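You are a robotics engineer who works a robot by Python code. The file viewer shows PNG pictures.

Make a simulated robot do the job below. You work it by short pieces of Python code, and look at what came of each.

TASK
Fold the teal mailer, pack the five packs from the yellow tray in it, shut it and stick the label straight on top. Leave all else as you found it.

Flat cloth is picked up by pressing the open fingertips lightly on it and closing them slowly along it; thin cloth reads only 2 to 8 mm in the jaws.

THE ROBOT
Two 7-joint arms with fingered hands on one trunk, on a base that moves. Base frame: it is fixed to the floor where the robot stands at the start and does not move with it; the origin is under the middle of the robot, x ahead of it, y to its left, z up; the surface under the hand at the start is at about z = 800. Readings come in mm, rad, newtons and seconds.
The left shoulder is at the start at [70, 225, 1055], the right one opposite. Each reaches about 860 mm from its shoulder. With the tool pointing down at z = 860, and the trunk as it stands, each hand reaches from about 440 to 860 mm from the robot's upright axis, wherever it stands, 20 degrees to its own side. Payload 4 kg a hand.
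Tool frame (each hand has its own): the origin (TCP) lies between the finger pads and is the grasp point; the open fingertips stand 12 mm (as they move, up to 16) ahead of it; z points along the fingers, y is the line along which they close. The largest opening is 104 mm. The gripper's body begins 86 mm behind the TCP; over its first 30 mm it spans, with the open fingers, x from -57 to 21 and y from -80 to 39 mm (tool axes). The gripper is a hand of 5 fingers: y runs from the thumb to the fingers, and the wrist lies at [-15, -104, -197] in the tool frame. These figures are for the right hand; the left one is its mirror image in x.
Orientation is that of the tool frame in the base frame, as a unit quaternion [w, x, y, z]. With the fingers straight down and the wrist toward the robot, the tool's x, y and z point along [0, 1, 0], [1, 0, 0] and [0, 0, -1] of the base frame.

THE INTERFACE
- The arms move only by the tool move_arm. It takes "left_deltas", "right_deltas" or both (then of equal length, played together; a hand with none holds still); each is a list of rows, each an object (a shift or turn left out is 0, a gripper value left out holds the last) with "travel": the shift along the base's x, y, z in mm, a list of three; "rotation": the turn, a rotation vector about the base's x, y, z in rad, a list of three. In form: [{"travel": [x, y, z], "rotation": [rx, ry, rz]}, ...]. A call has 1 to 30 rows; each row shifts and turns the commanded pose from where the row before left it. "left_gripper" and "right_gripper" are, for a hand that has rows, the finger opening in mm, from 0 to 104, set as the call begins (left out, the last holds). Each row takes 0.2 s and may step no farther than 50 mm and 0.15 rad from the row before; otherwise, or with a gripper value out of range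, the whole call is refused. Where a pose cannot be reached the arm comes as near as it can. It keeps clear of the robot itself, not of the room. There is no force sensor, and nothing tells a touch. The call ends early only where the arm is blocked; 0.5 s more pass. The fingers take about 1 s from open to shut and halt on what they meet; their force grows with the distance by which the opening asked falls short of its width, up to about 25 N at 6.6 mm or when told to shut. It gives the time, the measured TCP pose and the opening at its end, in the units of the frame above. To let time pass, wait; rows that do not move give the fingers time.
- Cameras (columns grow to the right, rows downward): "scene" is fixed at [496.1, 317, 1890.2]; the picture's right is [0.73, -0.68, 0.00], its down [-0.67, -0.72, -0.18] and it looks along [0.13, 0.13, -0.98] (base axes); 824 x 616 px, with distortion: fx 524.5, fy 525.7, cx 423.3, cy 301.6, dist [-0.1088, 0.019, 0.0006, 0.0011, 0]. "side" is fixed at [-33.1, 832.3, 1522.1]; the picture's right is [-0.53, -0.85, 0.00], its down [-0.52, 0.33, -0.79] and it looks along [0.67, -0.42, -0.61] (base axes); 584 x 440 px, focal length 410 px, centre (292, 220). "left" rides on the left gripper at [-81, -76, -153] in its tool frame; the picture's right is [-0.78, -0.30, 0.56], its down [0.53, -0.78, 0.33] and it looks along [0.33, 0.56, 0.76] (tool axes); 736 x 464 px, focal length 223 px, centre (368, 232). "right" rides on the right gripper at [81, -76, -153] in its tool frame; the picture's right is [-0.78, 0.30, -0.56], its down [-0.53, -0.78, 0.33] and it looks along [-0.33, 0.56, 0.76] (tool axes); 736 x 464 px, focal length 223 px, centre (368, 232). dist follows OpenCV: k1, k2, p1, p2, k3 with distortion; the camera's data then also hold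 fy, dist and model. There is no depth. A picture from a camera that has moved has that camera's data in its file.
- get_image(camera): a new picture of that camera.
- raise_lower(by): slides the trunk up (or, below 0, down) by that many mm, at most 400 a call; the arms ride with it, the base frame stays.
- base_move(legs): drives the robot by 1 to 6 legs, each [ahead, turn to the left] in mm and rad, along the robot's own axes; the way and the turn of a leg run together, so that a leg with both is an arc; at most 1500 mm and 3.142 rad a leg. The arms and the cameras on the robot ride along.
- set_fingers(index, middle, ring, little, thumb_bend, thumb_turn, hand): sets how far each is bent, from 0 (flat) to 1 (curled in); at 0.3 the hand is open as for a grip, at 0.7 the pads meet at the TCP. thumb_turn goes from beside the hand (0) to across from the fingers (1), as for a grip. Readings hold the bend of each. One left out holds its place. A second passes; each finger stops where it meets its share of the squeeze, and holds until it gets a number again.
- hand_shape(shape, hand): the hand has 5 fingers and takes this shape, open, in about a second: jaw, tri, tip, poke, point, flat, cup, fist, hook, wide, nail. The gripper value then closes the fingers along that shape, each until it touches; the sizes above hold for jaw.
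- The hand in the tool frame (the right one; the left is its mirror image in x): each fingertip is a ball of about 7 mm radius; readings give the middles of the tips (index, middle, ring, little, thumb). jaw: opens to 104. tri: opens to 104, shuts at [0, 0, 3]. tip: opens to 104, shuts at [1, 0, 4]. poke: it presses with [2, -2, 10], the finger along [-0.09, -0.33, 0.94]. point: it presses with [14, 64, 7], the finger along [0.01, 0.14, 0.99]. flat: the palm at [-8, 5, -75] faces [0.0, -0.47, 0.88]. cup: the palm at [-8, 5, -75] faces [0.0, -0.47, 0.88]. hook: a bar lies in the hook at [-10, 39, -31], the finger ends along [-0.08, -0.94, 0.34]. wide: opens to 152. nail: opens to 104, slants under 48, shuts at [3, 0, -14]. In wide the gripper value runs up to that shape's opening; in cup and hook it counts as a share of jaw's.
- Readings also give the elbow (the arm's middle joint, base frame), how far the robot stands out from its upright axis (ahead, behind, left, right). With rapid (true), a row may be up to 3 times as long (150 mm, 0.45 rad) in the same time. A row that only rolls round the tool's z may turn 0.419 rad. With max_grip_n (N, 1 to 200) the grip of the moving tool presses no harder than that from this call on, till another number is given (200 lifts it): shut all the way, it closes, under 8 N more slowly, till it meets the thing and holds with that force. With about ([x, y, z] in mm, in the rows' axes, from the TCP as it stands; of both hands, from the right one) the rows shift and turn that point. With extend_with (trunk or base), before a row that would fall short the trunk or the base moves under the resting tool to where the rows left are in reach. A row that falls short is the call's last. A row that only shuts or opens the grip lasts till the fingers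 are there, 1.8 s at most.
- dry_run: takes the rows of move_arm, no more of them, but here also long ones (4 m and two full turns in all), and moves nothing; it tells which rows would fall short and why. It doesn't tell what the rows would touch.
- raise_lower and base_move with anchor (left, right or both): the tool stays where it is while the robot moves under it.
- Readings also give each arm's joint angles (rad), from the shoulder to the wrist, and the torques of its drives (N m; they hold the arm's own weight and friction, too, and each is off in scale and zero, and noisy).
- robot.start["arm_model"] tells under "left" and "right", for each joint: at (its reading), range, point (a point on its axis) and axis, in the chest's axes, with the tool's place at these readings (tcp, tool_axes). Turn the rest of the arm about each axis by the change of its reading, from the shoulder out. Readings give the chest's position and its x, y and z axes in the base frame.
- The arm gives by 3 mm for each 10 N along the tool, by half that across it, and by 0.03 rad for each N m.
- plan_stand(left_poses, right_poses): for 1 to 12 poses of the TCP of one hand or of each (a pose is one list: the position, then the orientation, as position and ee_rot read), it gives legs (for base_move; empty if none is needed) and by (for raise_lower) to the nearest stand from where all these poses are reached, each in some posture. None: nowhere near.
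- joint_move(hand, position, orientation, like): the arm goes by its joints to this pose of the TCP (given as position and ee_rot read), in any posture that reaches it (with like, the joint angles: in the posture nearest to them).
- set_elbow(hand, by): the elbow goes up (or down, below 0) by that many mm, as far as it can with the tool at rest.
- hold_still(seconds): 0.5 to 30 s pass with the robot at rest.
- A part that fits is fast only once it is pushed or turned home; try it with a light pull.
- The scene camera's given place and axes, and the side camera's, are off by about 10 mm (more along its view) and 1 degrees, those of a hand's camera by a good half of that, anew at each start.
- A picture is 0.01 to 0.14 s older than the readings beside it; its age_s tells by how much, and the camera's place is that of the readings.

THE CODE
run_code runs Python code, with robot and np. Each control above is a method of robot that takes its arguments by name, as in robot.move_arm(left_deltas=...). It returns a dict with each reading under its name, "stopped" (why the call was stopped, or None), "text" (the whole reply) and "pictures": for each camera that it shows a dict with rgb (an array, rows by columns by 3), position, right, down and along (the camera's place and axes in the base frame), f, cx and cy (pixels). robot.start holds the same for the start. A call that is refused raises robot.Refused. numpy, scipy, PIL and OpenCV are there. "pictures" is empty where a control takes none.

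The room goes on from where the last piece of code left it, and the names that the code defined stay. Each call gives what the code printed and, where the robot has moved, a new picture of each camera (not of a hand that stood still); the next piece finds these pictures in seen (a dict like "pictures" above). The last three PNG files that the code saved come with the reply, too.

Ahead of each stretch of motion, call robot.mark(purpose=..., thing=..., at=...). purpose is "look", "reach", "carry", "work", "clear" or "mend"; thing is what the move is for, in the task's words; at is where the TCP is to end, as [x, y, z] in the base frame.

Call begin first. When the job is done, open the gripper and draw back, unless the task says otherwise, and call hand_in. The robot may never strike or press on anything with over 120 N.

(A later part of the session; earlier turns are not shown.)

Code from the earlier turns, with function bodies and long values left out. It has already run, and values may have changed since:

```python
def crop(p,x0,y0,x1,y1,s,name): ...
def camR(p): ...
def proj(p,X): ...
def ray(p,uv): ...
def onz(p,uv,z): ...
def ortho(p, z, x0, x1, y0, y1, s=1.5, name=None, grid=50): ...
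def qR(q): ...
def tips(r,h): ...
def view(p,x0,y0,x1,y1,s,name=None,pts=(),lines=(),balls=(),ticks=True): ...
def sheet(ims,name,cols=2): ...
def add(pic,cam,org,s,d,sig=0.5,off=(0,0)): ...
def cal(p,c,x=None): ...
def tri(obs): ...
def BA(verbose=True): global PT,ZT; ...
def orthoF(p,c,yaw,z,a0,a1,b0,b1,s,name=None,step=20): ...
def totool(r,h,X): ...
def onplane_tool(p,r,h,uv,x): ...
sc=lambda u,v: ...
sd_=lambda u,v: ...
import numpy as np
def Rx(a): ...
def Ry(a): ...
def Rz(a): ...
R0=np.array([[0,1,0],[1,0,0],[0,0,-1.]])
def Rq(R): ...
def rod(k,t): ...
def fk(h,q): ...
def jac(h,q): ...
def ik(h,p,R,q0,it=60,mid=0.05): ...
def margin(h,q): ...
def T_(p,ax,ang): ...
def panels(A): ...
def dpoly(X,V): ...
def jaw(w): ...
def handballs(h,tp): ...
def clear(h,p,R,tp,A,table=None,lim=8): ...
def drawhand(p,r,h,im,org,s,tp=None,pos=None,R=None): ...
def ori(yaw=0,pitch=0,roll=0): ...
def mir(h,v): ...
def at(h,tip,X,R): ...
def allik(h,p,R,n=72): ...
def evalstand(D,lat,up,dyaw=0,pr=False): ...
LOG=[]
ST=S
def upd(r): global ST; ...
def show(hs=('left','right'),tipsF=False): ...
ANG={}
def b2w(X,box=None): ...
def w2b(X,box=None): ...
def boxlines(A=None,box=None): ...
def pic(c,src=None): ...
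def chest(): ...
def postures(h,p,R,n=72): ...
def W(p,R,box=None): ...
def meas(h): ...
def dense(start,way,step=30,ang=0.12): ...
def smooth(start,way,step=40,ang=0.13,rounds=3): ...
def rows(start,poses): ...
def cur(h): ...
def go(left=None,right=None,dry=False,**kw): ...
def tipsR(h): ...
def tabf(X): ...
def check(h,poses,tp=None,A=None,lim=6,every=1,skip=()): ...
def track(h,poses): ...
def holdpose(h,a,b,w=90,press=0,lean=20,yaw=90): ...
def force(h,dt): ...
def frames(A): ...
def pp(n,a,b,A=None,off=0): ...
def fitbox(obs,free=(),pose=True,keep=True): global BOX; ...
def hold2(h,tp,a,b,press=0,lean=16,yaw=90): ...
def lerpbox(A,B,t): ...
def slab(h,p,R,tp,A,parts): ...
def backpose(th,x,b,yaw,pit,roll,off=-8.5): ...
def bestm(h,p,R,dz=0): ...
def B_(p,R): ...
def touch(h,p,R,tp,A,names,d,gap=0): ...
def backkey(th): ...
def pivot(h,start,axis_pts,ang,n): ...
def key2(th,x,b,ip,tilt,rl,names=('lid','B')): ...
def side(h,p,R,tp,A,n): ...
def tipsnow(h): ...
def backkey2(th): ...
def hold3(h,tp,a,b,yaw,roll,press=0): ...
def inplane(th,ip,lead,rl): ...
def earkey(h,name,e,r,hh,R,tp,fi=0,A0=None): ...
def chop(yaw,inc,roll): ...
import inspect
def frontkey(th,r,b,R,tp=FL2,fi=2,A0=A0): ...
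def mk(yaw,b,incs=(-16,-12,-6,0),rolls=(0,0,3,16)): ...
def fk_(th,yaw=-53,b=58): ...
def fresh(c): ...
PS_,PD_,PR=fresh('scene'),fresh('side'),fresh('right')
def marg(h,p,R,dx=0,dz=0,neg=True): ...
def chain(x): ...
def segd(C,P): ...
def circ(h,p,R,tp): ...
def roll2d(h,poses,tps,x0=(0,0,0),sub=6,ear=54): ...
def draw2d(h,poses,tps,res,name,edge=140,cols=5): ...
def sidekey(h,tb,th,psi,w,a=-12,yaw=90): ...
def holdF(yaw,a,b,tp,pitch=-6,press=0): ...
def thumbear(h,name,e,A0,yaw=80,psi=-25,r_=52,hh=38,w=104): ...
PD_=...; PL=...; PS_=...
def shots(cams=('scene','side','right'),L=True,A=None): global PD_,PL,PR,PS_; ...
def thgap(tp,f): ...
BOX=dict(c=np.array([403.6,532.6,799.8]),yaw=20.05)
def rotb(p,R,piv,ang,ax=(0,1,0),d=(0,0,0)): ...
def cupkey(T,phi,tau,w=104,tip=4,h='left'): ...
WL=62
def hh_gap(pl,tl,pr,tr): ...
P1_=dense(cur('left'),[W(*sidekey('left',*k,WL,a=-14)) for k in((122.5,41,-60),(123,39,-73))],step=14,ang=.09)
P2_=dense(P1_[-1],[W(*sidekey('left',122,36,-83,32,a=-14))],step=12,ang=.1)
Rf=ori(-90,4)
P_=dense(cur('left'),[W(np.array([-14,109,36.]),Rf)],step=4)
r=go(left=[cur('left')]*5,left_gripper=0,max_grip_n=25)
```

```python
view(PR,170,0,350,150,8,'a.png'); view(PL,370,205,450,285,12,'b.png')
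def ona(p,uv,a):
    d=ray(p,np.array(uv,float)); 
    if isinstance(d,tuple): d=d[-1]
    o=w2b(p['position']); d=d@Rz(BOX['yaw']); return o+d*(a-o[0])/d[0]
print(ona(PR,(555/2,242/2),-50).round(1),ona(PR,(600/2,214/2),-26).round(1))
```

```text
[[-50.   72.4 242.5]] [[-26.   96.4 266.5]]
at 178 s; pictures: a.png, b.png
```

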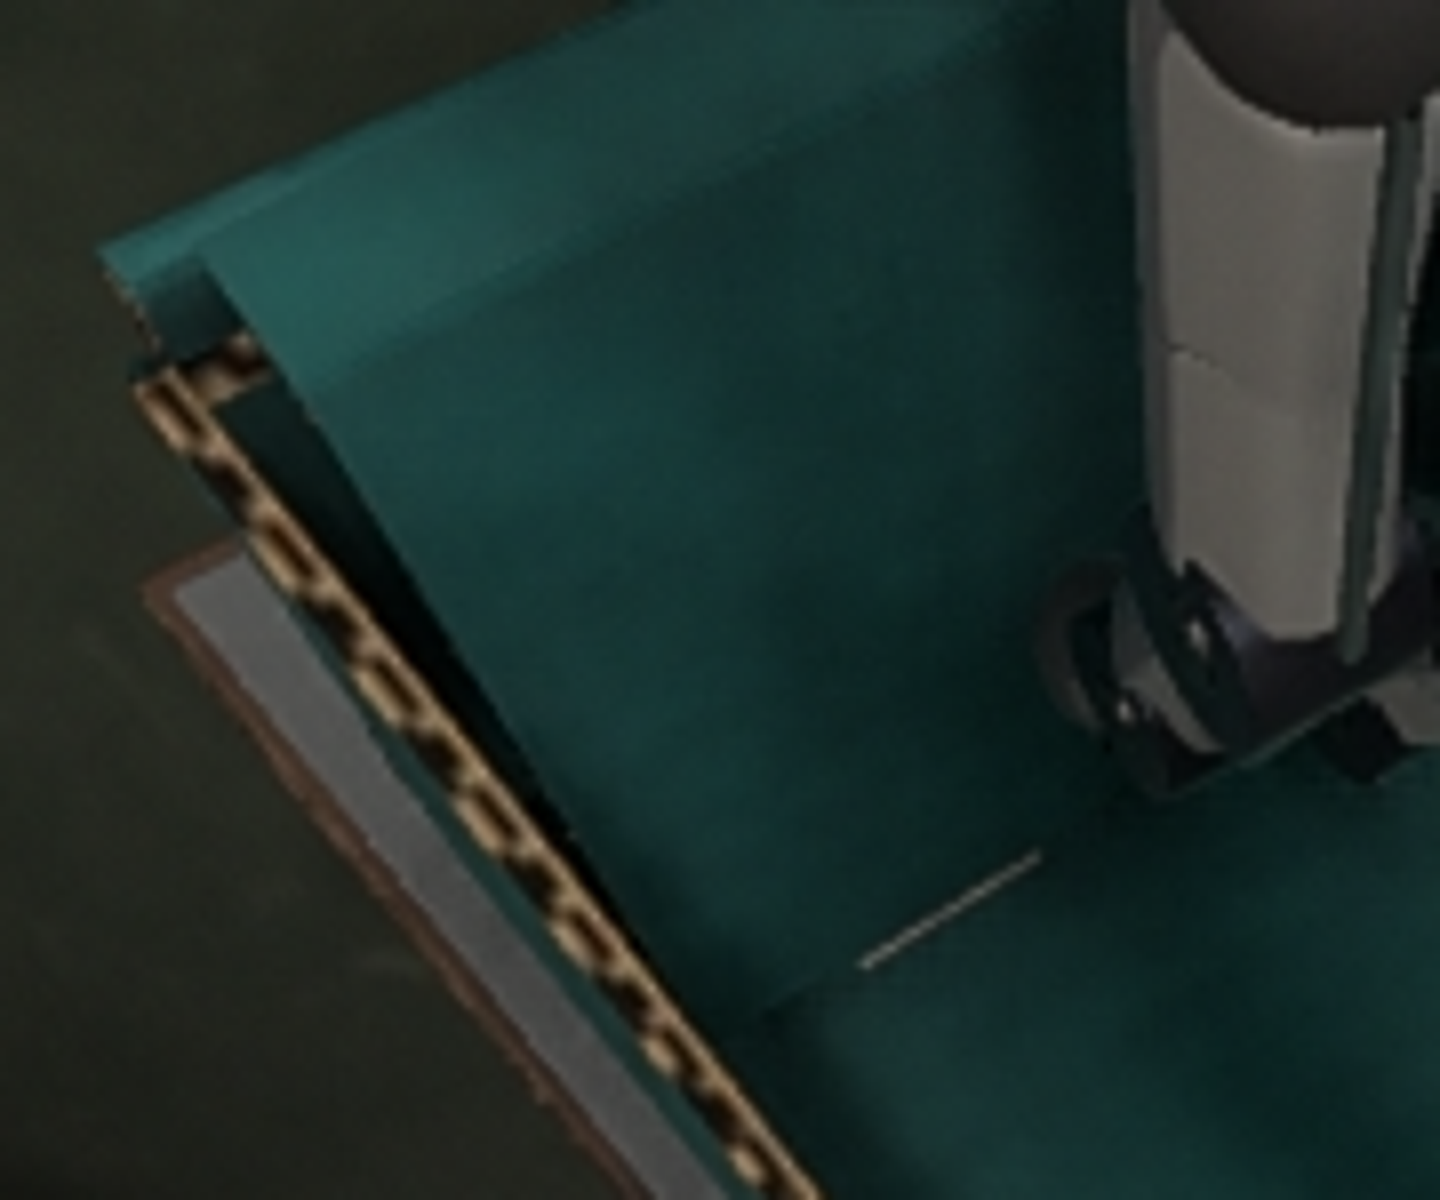

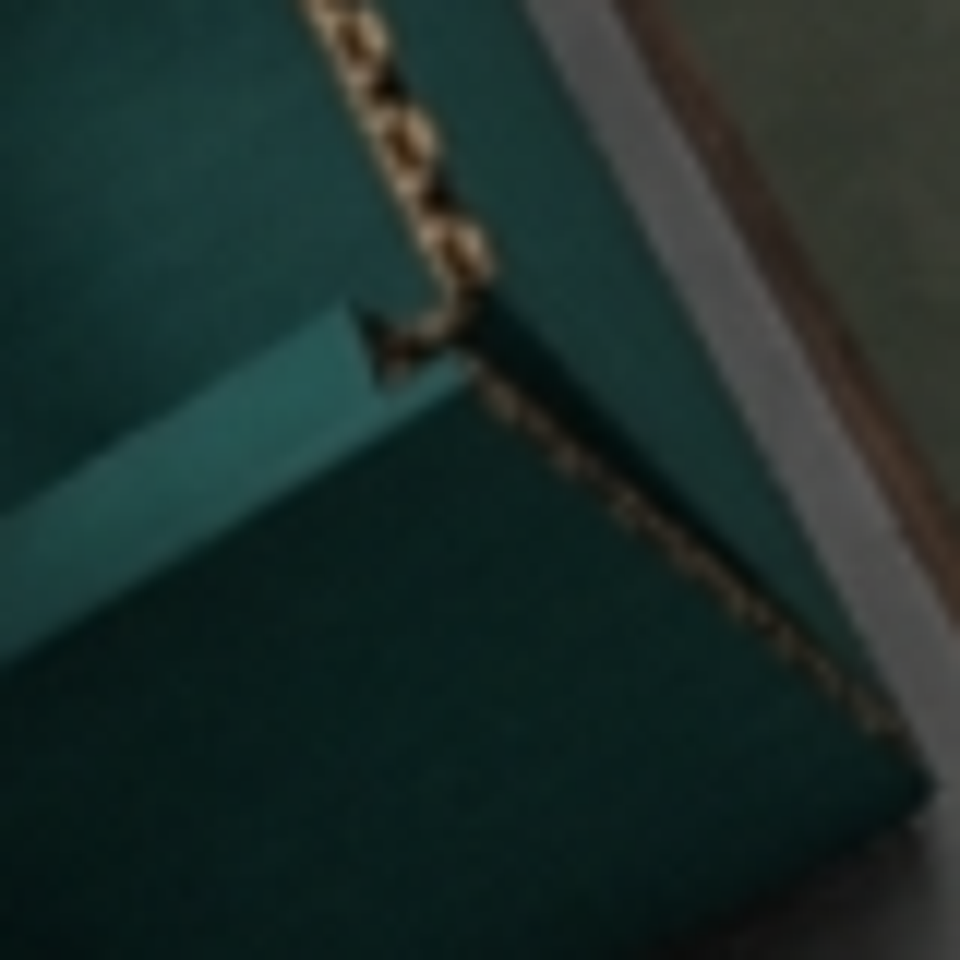

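```python
for uv in((170+863/8,967/8),(170+1040/8,853/8)):
    print([w2b(onz(PR,uv,ZT+h)).round(1) for h in(2,4,6)])
print('cam',w2b(PR['position']).round(1),w2b(PL['position']).round(1))
def onaa(p,uv,a):
    X0=w2b(onz(p,uv,ZT)).ravel(); o=w2b(p['position']); return (o+(X0-o)*(a-o[0])/(X0[0]-o[0])).round(1)
for n,uv,a in(('outer top',(170+100/8,248/8),-72.5),('strip start',(170+203/8,262/8),-69),('strip end',(170+305/8,397/8),-69)): print(n,onaa(PR,uv,a))
for n,uv,a in(('outer top out',(370+472/12,205+372/12),-72.5),('strip start',(370+380/12,205+392/12),-69),('strip end',(370+350/12,205+305/12),-69)): print(n,onaa(PL,uv,a))
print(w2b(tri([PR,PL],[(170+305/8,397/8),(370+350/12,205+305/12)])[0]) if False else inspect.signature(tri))
```

```text
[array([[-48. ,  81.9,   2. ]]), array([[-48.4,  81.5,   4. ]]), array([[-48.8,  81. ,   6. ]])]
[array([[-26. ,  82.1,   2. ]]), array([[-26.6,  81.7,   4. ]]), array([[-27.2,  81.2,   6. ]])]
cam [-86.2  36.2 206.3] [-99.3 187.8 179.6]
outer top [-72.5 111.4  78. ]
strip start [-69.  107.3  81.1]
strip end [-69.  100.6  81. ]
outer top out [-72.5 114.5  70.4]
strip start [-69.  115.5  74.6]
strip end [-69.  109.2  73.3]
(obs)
at 178 s; pictures: none, as the robot has not moved
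```

```python
pc,Rc_=B_(*cur('left')); piv=np.array([-14,114,33.])
P_=[W(*rotb(pc,Rc_,piv,-a,(1,0,0),(0,d,0))) for a,d in zip(np.linspace(3,18,6),np.linspace(.4,2.4,6))]
R_=B_(*P_[-1])[1]; print('z',R_[:,2].round(2))
robot.mark(purpose='work',thing='left inner wall of the teal mailer',at=[float(x) for x in P_[-1][0]])
r=go(left=P_,left_gripper=0); show(); print(w2b(tips(ST,'left')).round(1),tipsR('left').round(1)); print([k for k in r if k not in LOG[0]],[l for l in r['text'].split('\n') if not l.startswith(('left','right','chest','time','trunk','robot','stands'))])
shots(('left','side','right'),L=False)
```

```text
z [ 0.   -0.37 -0.93]
left off target [ 0.   1.3 -4.1] turn [ 0.017  0.008 -0.007] w 14.8
left [351.9 634.8 833.1] w 14.8 q [ 0.66  0.7  -0.64  1.94  1.59 -1.14 -0.65] tq [15.96  1.29  8.38  4.3   1.05  2.54  0.09] elbow [ 61. 944. 868.]
right [352.5 458.3 845.9] w 54.1 q [ 1.34  0.6  -1.29  1.98  1.33 -1.76  0.85] tq [ 6.43  0.06  0.46  2.16  0.22 -0.3   0.07] elbow [ 336.  160. 1007.]
[[-19.3 100.3  35. ]
 [ -2.8  99.5  37. ]
 [ 14.4  98.9  39.9]
 [ 28.7  98.9  51.3]
 [-14.6 118.5  31.6]] [[  5.7  13.2   3.2]
 [-10.8  14.5   1.6]
 [-28.   16.   -1. ]
 [-42.3  20.  -11.7]
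 [  1.1  -5.1  -0.1]]
["left joints allow a turn about the tool's z of"] []
at 179 s; pictures: scene, left, side, a.png, b.png, c.png
```

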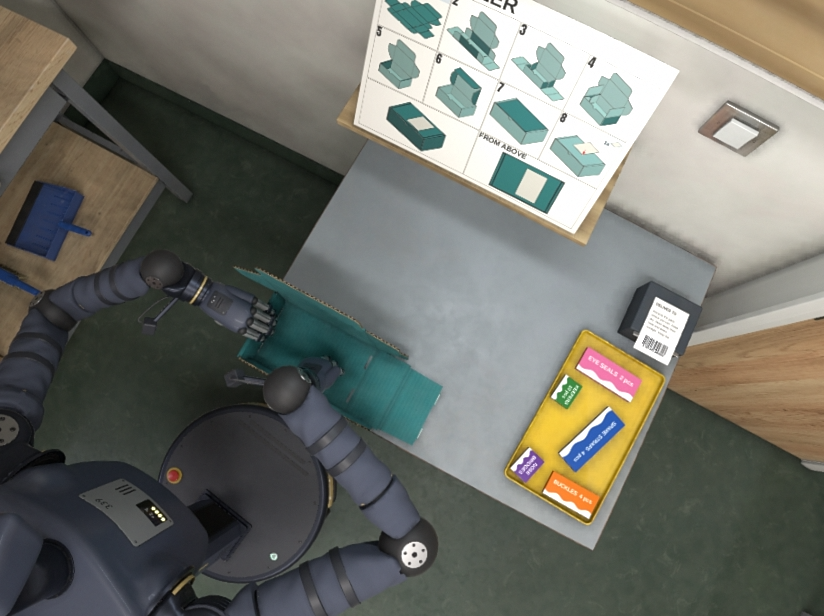

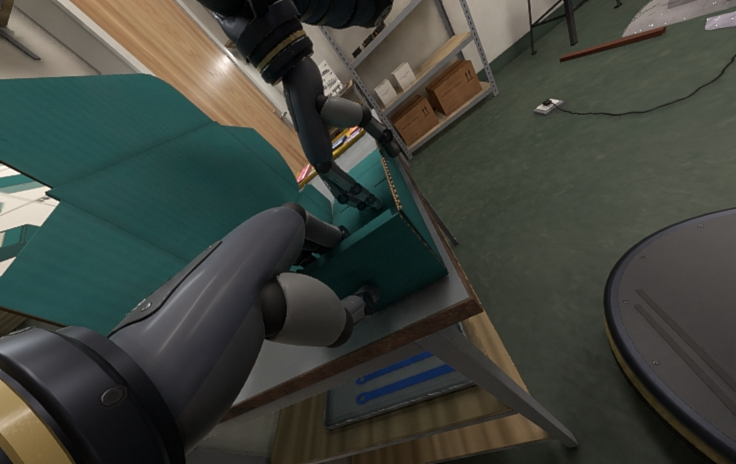

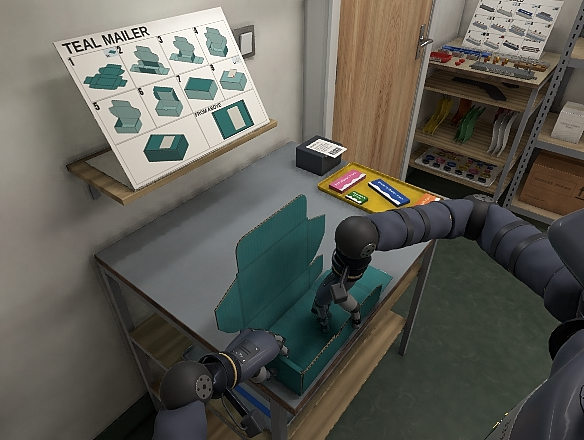

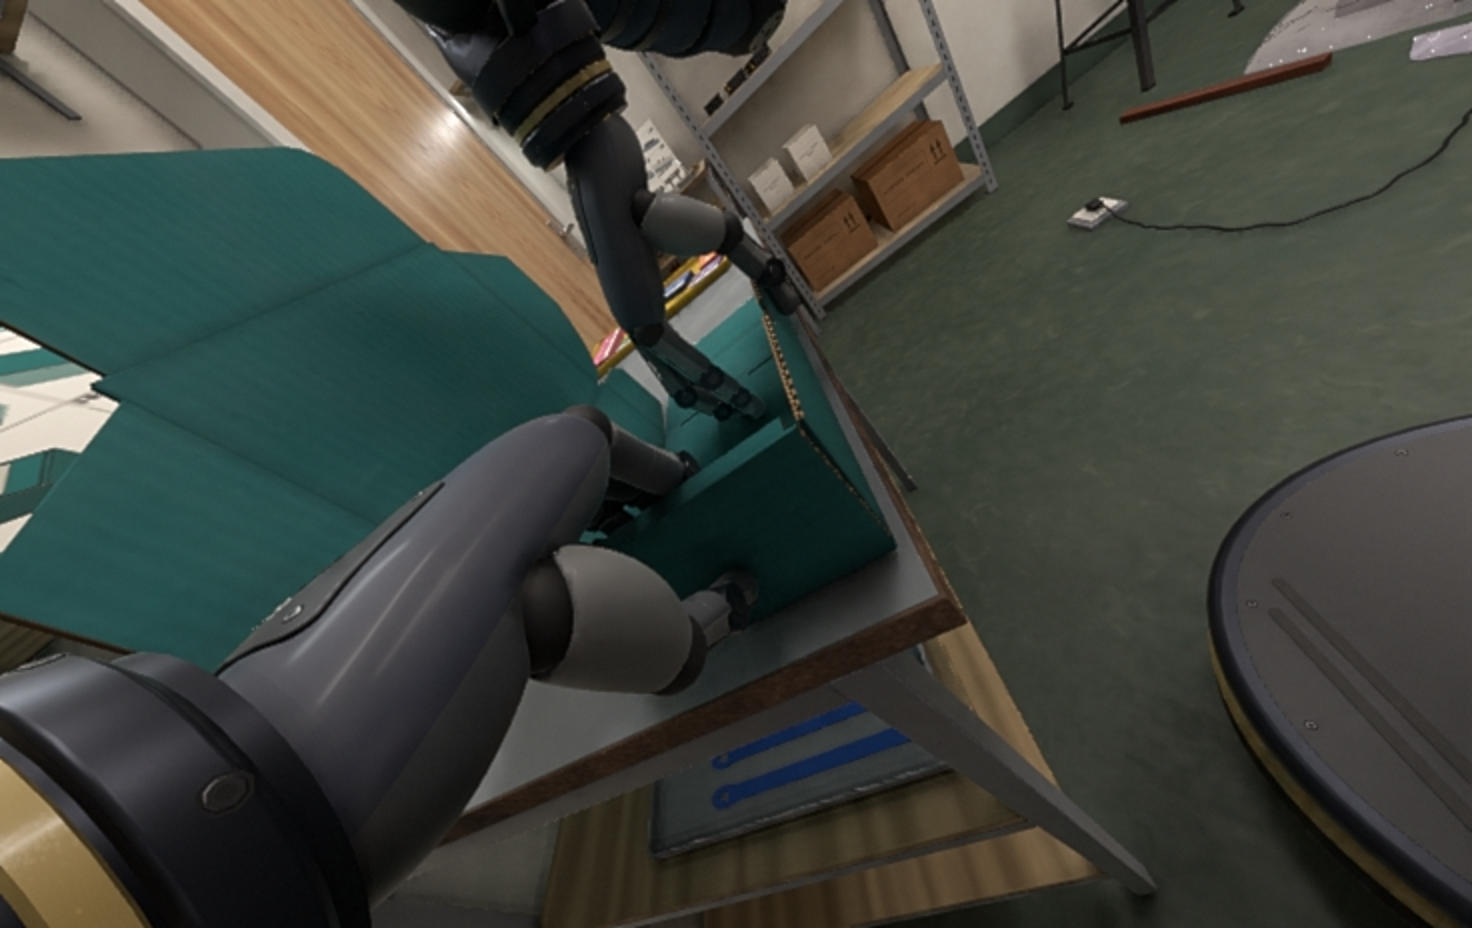

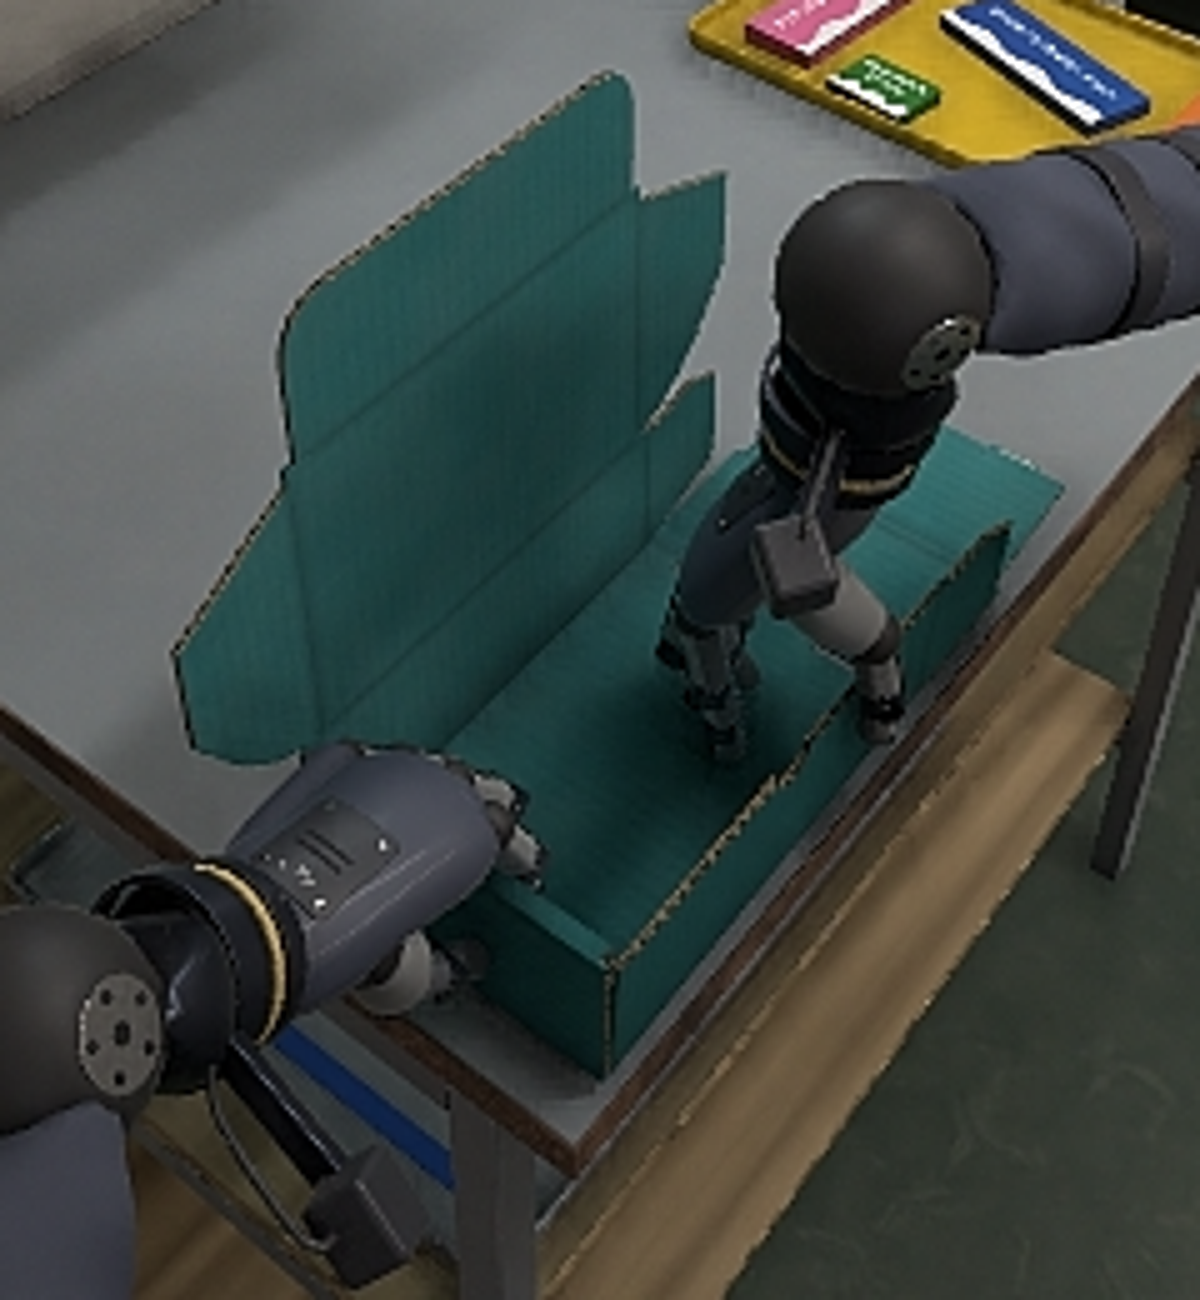

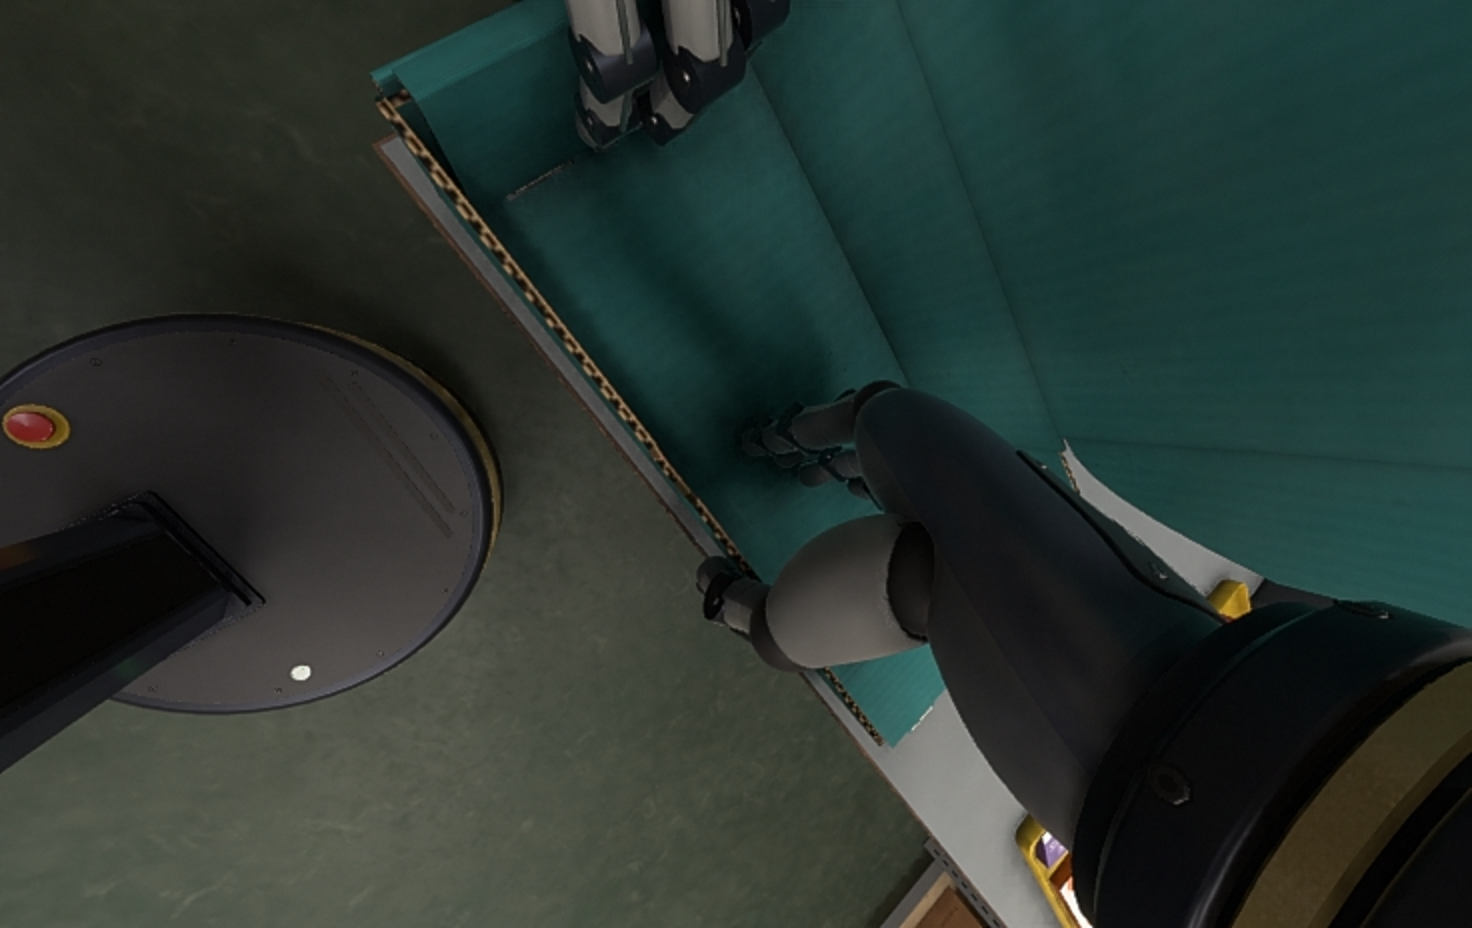

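```python
print(r['text']); print(list(r.keys()))
view(PR,170,0,350,150,8,'a.png')
for uv in((508/2,199/2),(573/2,163/2)): print(w2b(onz(PR,uv,ZT+2)).round(1))
```

```text
time: 179.2
left_position: [351.9, 634.8, 833.1]
left_ee_rot: [0.179, 0.969, 0.168, 0.03]
left_gripper_width: 14.8
left_shape: jaw
left_bend: [0.66, 0.65, 0.64, 0.62, 0.67, 1.0]
left_fingertips: [[-5.7, 13.2, 3.2], [10.8, 14.5, 1.6], [28.0, 16.0, -1.0], [42.3, 20.0, -11.7], [-1.1, -5.1, -0.1]]
left_joint angles: [0.656, 0.705, -0.641, 1.943, 1.593, -1.138, -0.648]
left_joint torques: [15.96, 1.29, 8.38, 4.3, 1.05, 2.54, 0.09]
left_elbow: [60.9, 944.2, 867.6]
right_position: [352.5, 458.3, 845.9]
right_ee_rot: [-0.089, 0.425, 0.865, -0.251]
right_gripper_width: 54.1
right_shape: fingers
right_bend: [0.3, 0.27, 0.3, 0.31, 0.64, 0.99]
right_fingertips: [[5.5, 58.4, 3.5], [-11.9, 63.3, 2.9], [-28.2, 59.6, 0.7], [-42.4, 56.0, -19.3], [3.9, -11.4, 0.9]]
right_joint angles: [1.344, 0.599, -1.288, 1.977, 1.332, -1.756, 0.848]
right_joint torques: [6.43, 0.06, 0.46, 2.16, 0.22, -0.3, 0.07]
right_elbow: [336.0, 160.2, 1007.4]
left joints allow a turn about the tool's z of: [2.793, -1.92]
trunk travel left (down, up): [-559.0, 381.0]
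robot x, y, heading: [-87.9, 474.6, 0.207]
stands out: [522.0, 270.0, 510.0, 465.0]
chest position: [-86.6, 474.3, 1064.5]
chest axes: [[0.9784, 0.2069, 0.0014], [-0.2069, 0.9784, -0.0008], [-0.0015, 0.0005, 1.0]]
['stopped', 'text', 'time', 'left_position', 'left_ee_rot', 'left_gripper_width', 'left_shape', 'left_bend', 'left_fingertips', 'left_joint angles', 'left_joint torques', 'left_elbow', 'right_position', 'right_ee_rot', 'right_gripper_width', 'right_shape', 'right_bend', 'right_fingertips', 'right_joint angles', 'right_joint torques', 'right_elbow', "left joints allow a turn about the tool's z of", 'trunk travel left (down, up)', 'robot x, y, heading', 'stands out', 'chest position', 'chest axes', 'pictures']
[[-53.6 101.4   2. ]]
[[-24.1 100.7   2. ]]
at 179 s; pictures: a.png
```

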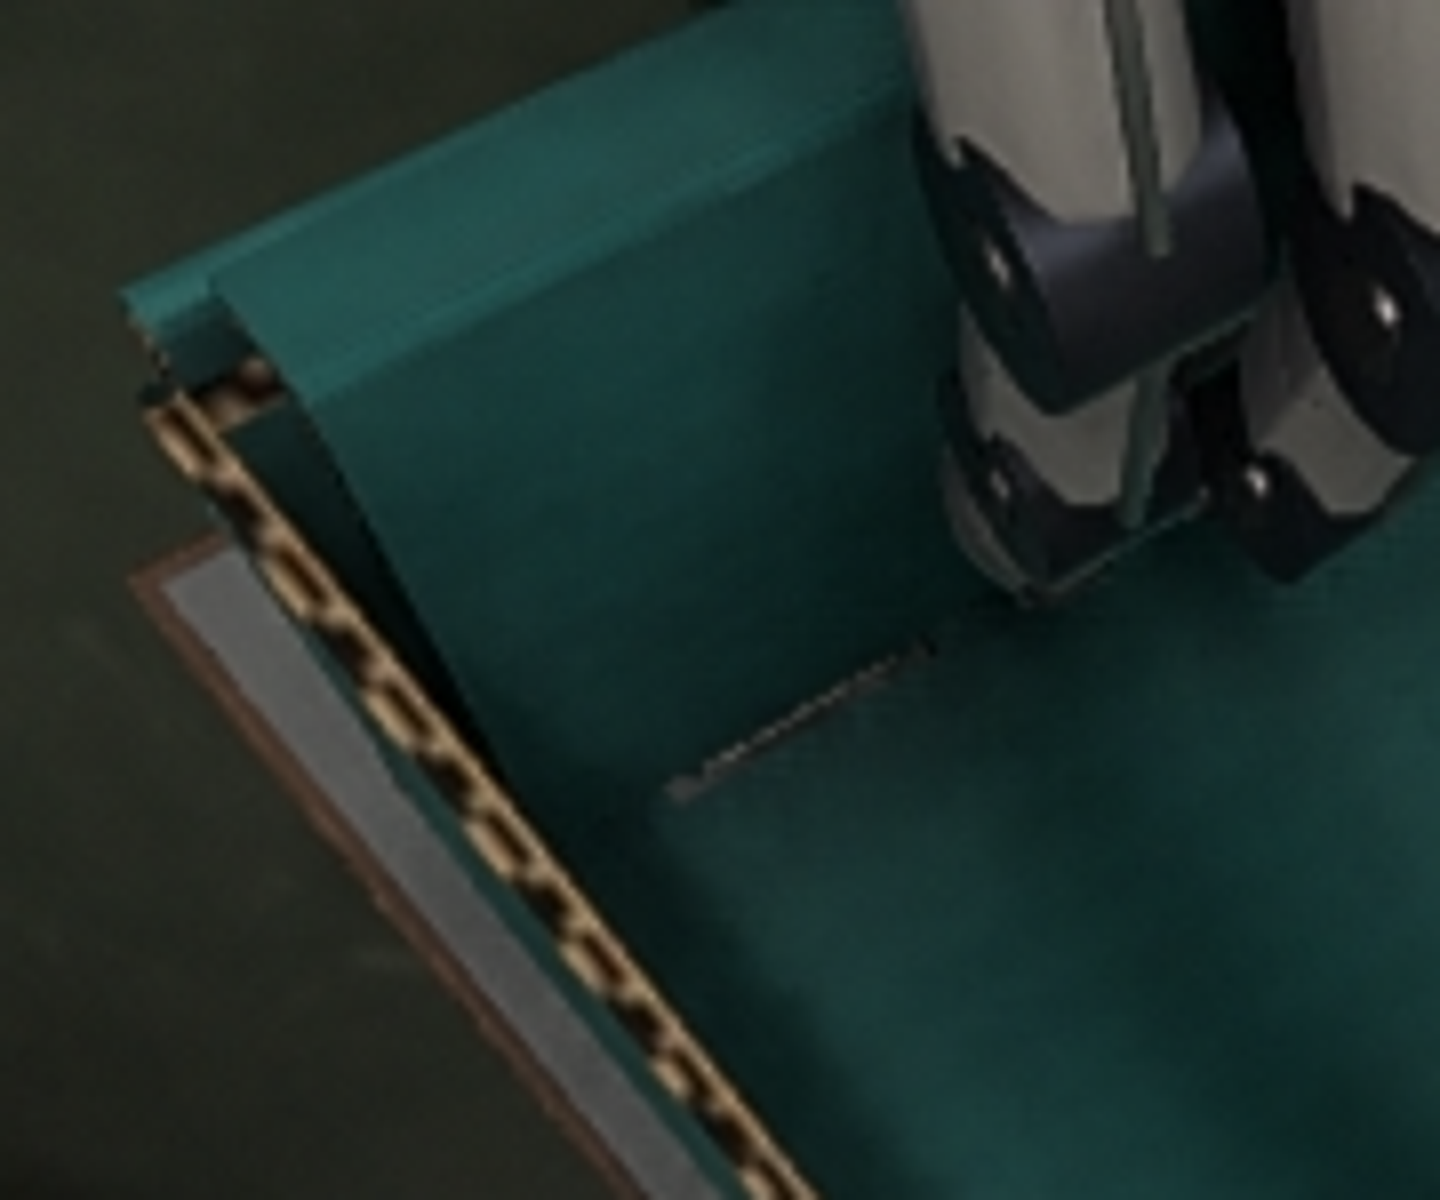

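```python
pc,Rc_=B_(*cur('left')); pm,Rm=B_(*meas('left')); print((pc-pm).round(1))
piv=np.array([-14,109.5,34.])+(pc-pm)
P_=[W(*rotb(pc,Rc_,piv,a,(1,0,0),(0,0,-d))) for a,d in zip(np.linspace(4,16,4),np.linspace(3,8,4))]
robot.mark(purpose='work',thing='left inner wall of the teal mailer',at=[float(x) for x in P_[-1][0]])
r=go(left=P_,left_gripper=0); show(); print(w2b(tips(ST,'left')).round(1),tipsR('left').round(1))
shots((),L=False); view(PR,170,0,350,150,8,'a.png'); view(PD_,200,300,340,420,8,'b.png')
```

```text
[-0.5 -1.2  4.1]
left off target [0.5 1.1 2.6] turn [-0.002 -0.005 -0.006] w 14.7
left [352.3 634.7 833. ] w 14.7 q [ 0.84  0.65 -0.78  1.94  1.44 -1.33 -0.45] tq [ 1.201e+01  9.100e-01  4.640e+00  2.040e+00 -1.000e-02  8.200e-01
 -3.000e-02] elbow [106. 938. 892.]
right [352.2 458.4 845.9] w 62.4 q [ 1.34  0.6  -1.29  1.98  1.33 -1.76  0.85] tq [ 6.62 -0.27  0.59  2.44  0.37 -0.32  0.04] elbow [ 336.  160. 1007.]
[[-19.  100.1  31.4]
 [ -1.9  99.8  33.5]
 [ 15.   98.7  36.3]
 [ 28.2  98.1  48.6]
 [-14.3 118.6  32.7]] [[  5.7  13.2   3.2]
 [-11.4  13.6   1.2]
 [-28.3  14.9  -1.4]
 [-41.5  16.7 -13.5]
 [  1.1  -5.1  -0.1]]
at 181 s; pictures: scene, right, left, side, a.png, b.png
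```

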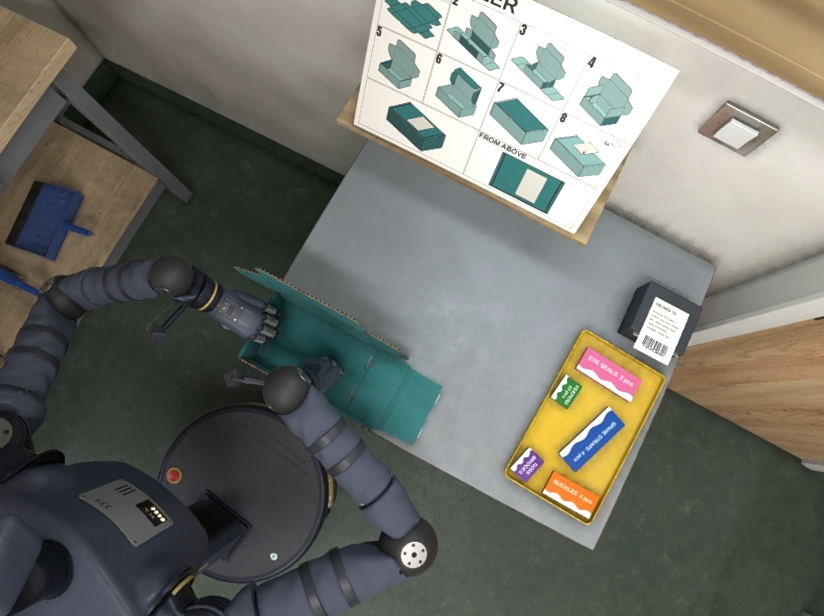

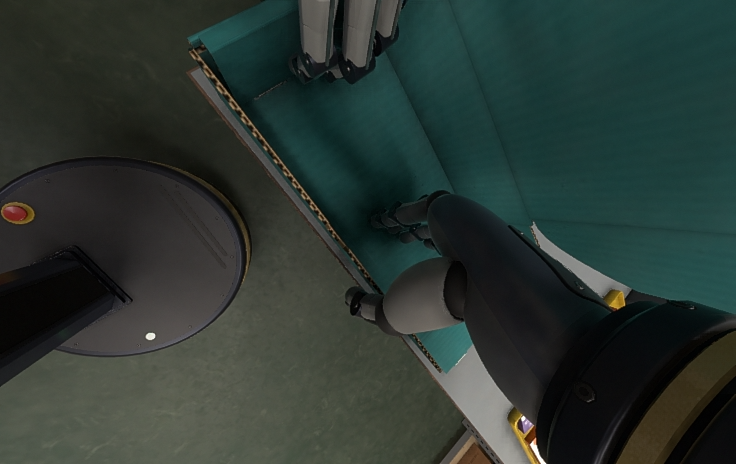

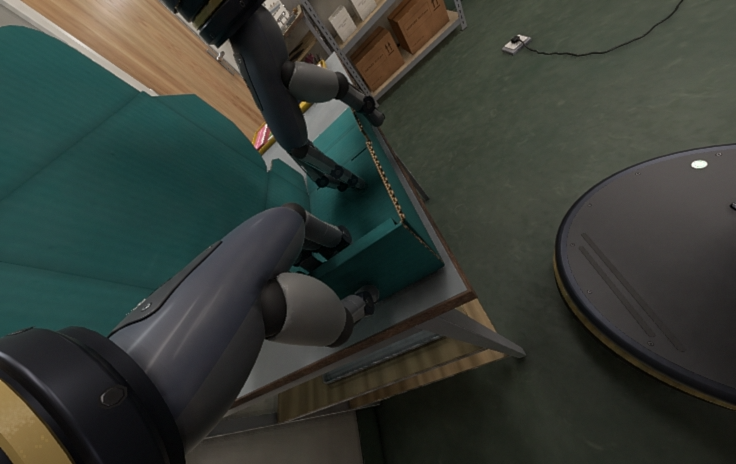

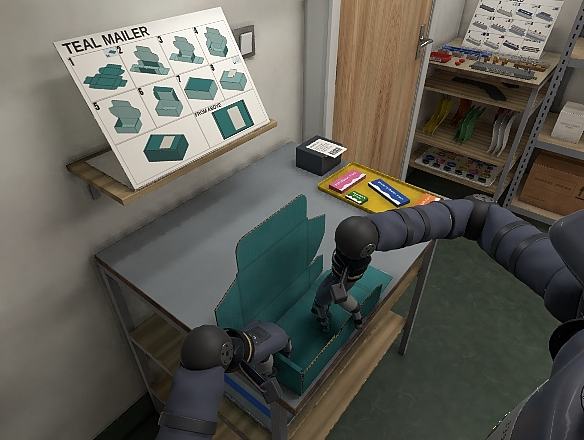

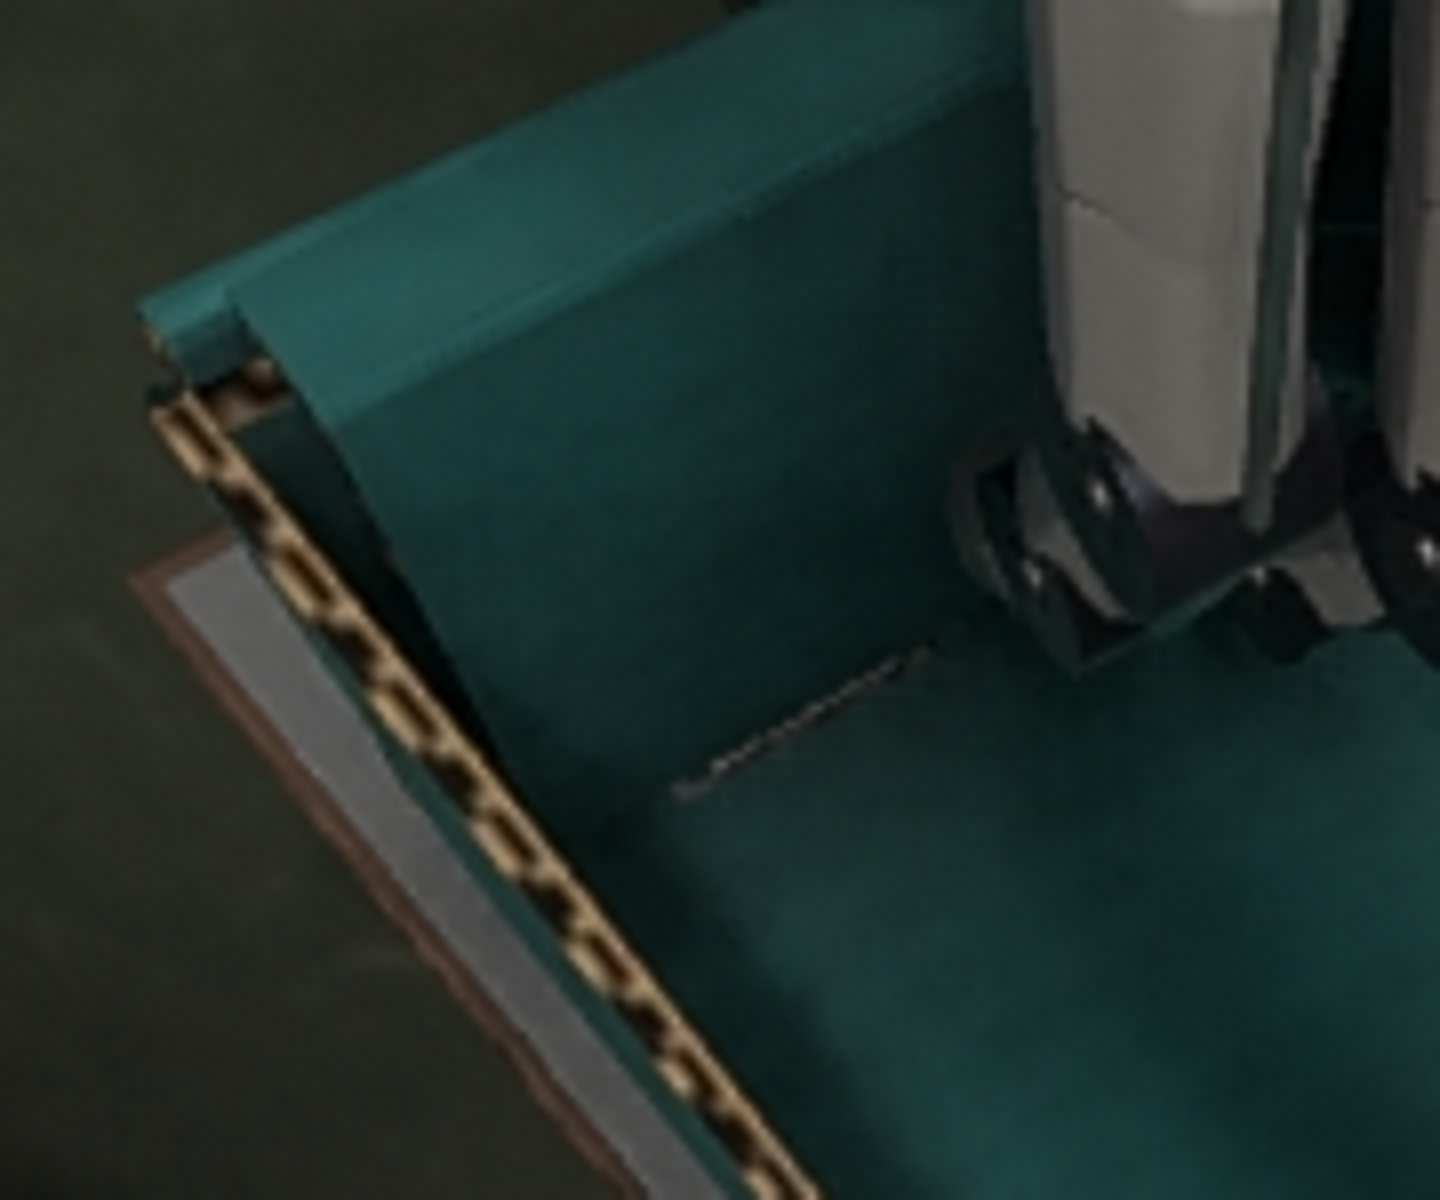

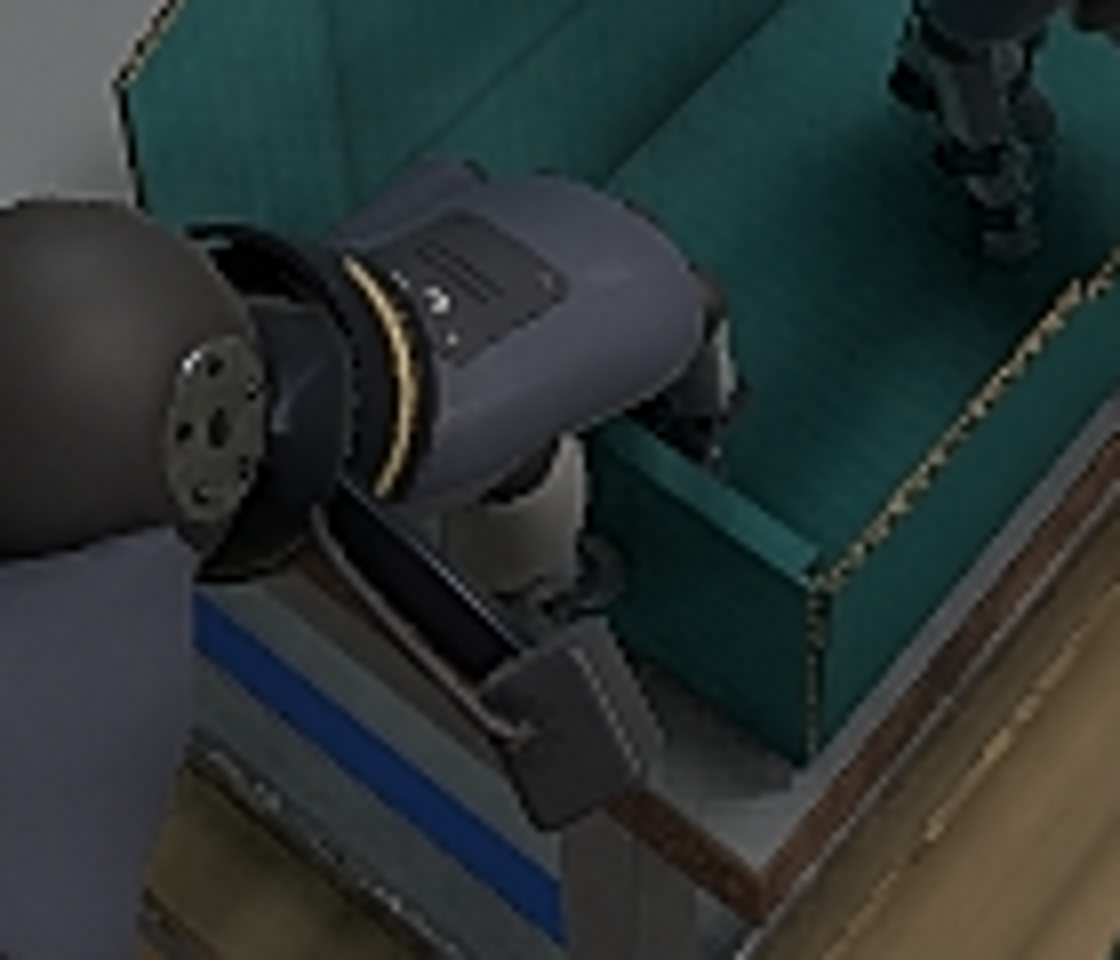

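```python
shots((),L=False)
view(PS_,230,250,460,460,6,'a.png',lines=boxlines())
W152=np.array([LOG[12]['right_fingertips'],LOG[13]['right_fingertips'],LOG[16]['right_fingertips']]).mean(0); print(W152.round(1))
def wide(w): return jaw(w) if w<=104 else jaw(104)+(W152-jaw(104))*(w-104)/48
def gk(X,gam,w,roll=60,tip=0): return at('right',wide(w)[tip],X,Rz(gam)@Rx(roll)@R0)
GK=[gk((103,-200,62),15,152),gk((99,-162,56),15,152),gk((68,-158,55),13,152),gk((68,-152,55),0,152)]
for k,e in zip(GK,(-6,-6,18,20)):
    print((k[0]+W152@k[1].T).round().tolist(),clear('right',*k,W152,{**ANG,'eBR':e},tabf,10),round(marg('right',*W(*k))[0],2))
```

```text
[[  5.7  83.3 -14.9]
 [-11.2  82.8 -13.1]
 [-28.7  84.8 -17.3]
 [-45.4  77.5 -37.5]
 [  0.1 -84.3 -17. ]]
[[103.0, -200.0, 62.0], [104.0, -207.0, 46.0], [109.0, -218.0, 33.0], [109.0, -245.0, 29.0], [-58.0, -248.0, 58.0]] [] 0.76
[[99.0, -162.0, 56.0], [100.0, -169.0, 40.0], [105.0, -180.0, 27.0], [105.0, -207.0, 23.0], [-62.0, -210.0, 52.0]] [] 0.85
[[68.0, -158.0, 55.0], [69.0, -165.0, 39.0], [74.0, -176.0, 26.0], [73.0, -203.0, 22.0], [-94.0, -200.0, 51.0]] [(2.1, 'f0', 'eBR'), (5.5, 'f1', 'eBR')] 0.85
[[68.0, -152.0, 55.0], [68.0, -159.0, 39.0], [70.0, -171.0, 26.0], [62.0, -197.0, 22.0], [-100.0, -157.0, 51.0]] [(0.5, 'f0', 'eBR'), (3.6, 'th', 'eFR'), (3.9, 'f1', 'eBR'), (9.2, 'f2', 'eBR')] 0.61
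at 181 s; pictures: a.png
```

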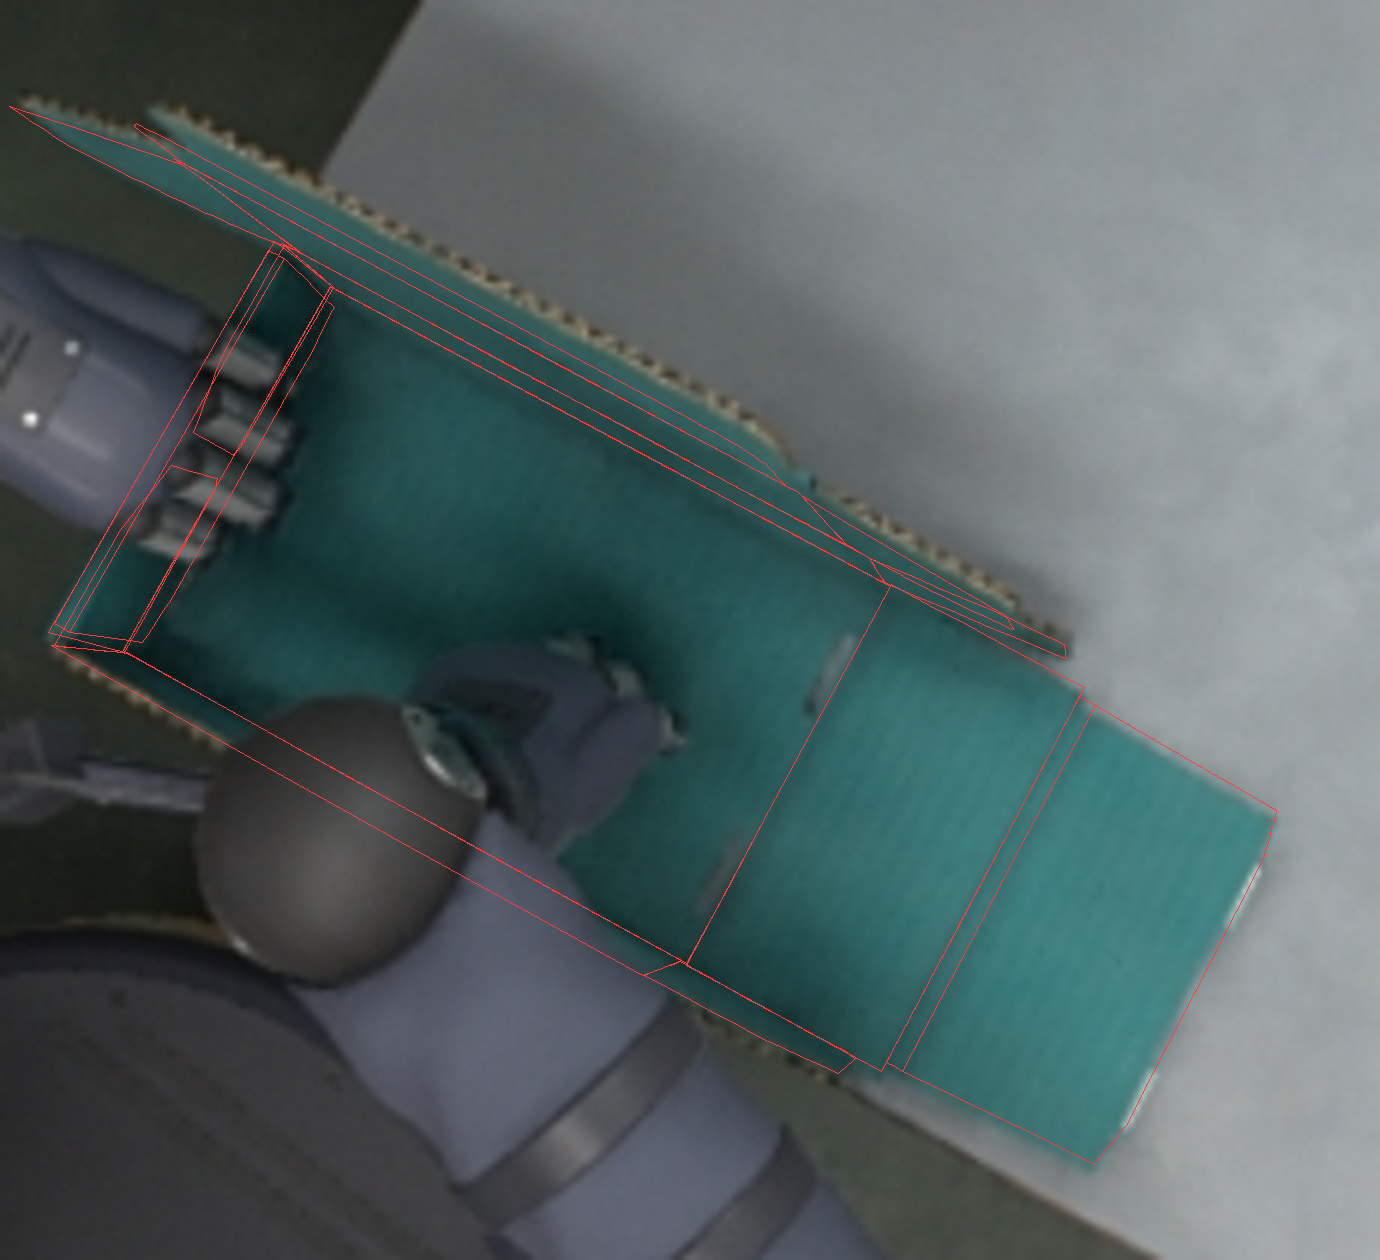

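```python
import time
shots(cams=('scene','side','right'))
print(BOX, ANG)
```

```text
{'c': array([403.6, 532.6, 799.8]), 'yaw': 20.05} {'B': 89, 'lid': 1.5, 'dL': 7, 'dR': np.float64(1.4965987088613546), 'eBL': 90, 'eBR': np.float64(-5.0257013327088815), 'F': 87, 'eFL': 90, 'eFR': 0, 'oL': 90, 'sL': 90, 'iL': 90}
at 181 s; pictures: a.png, b.png, c.png
```

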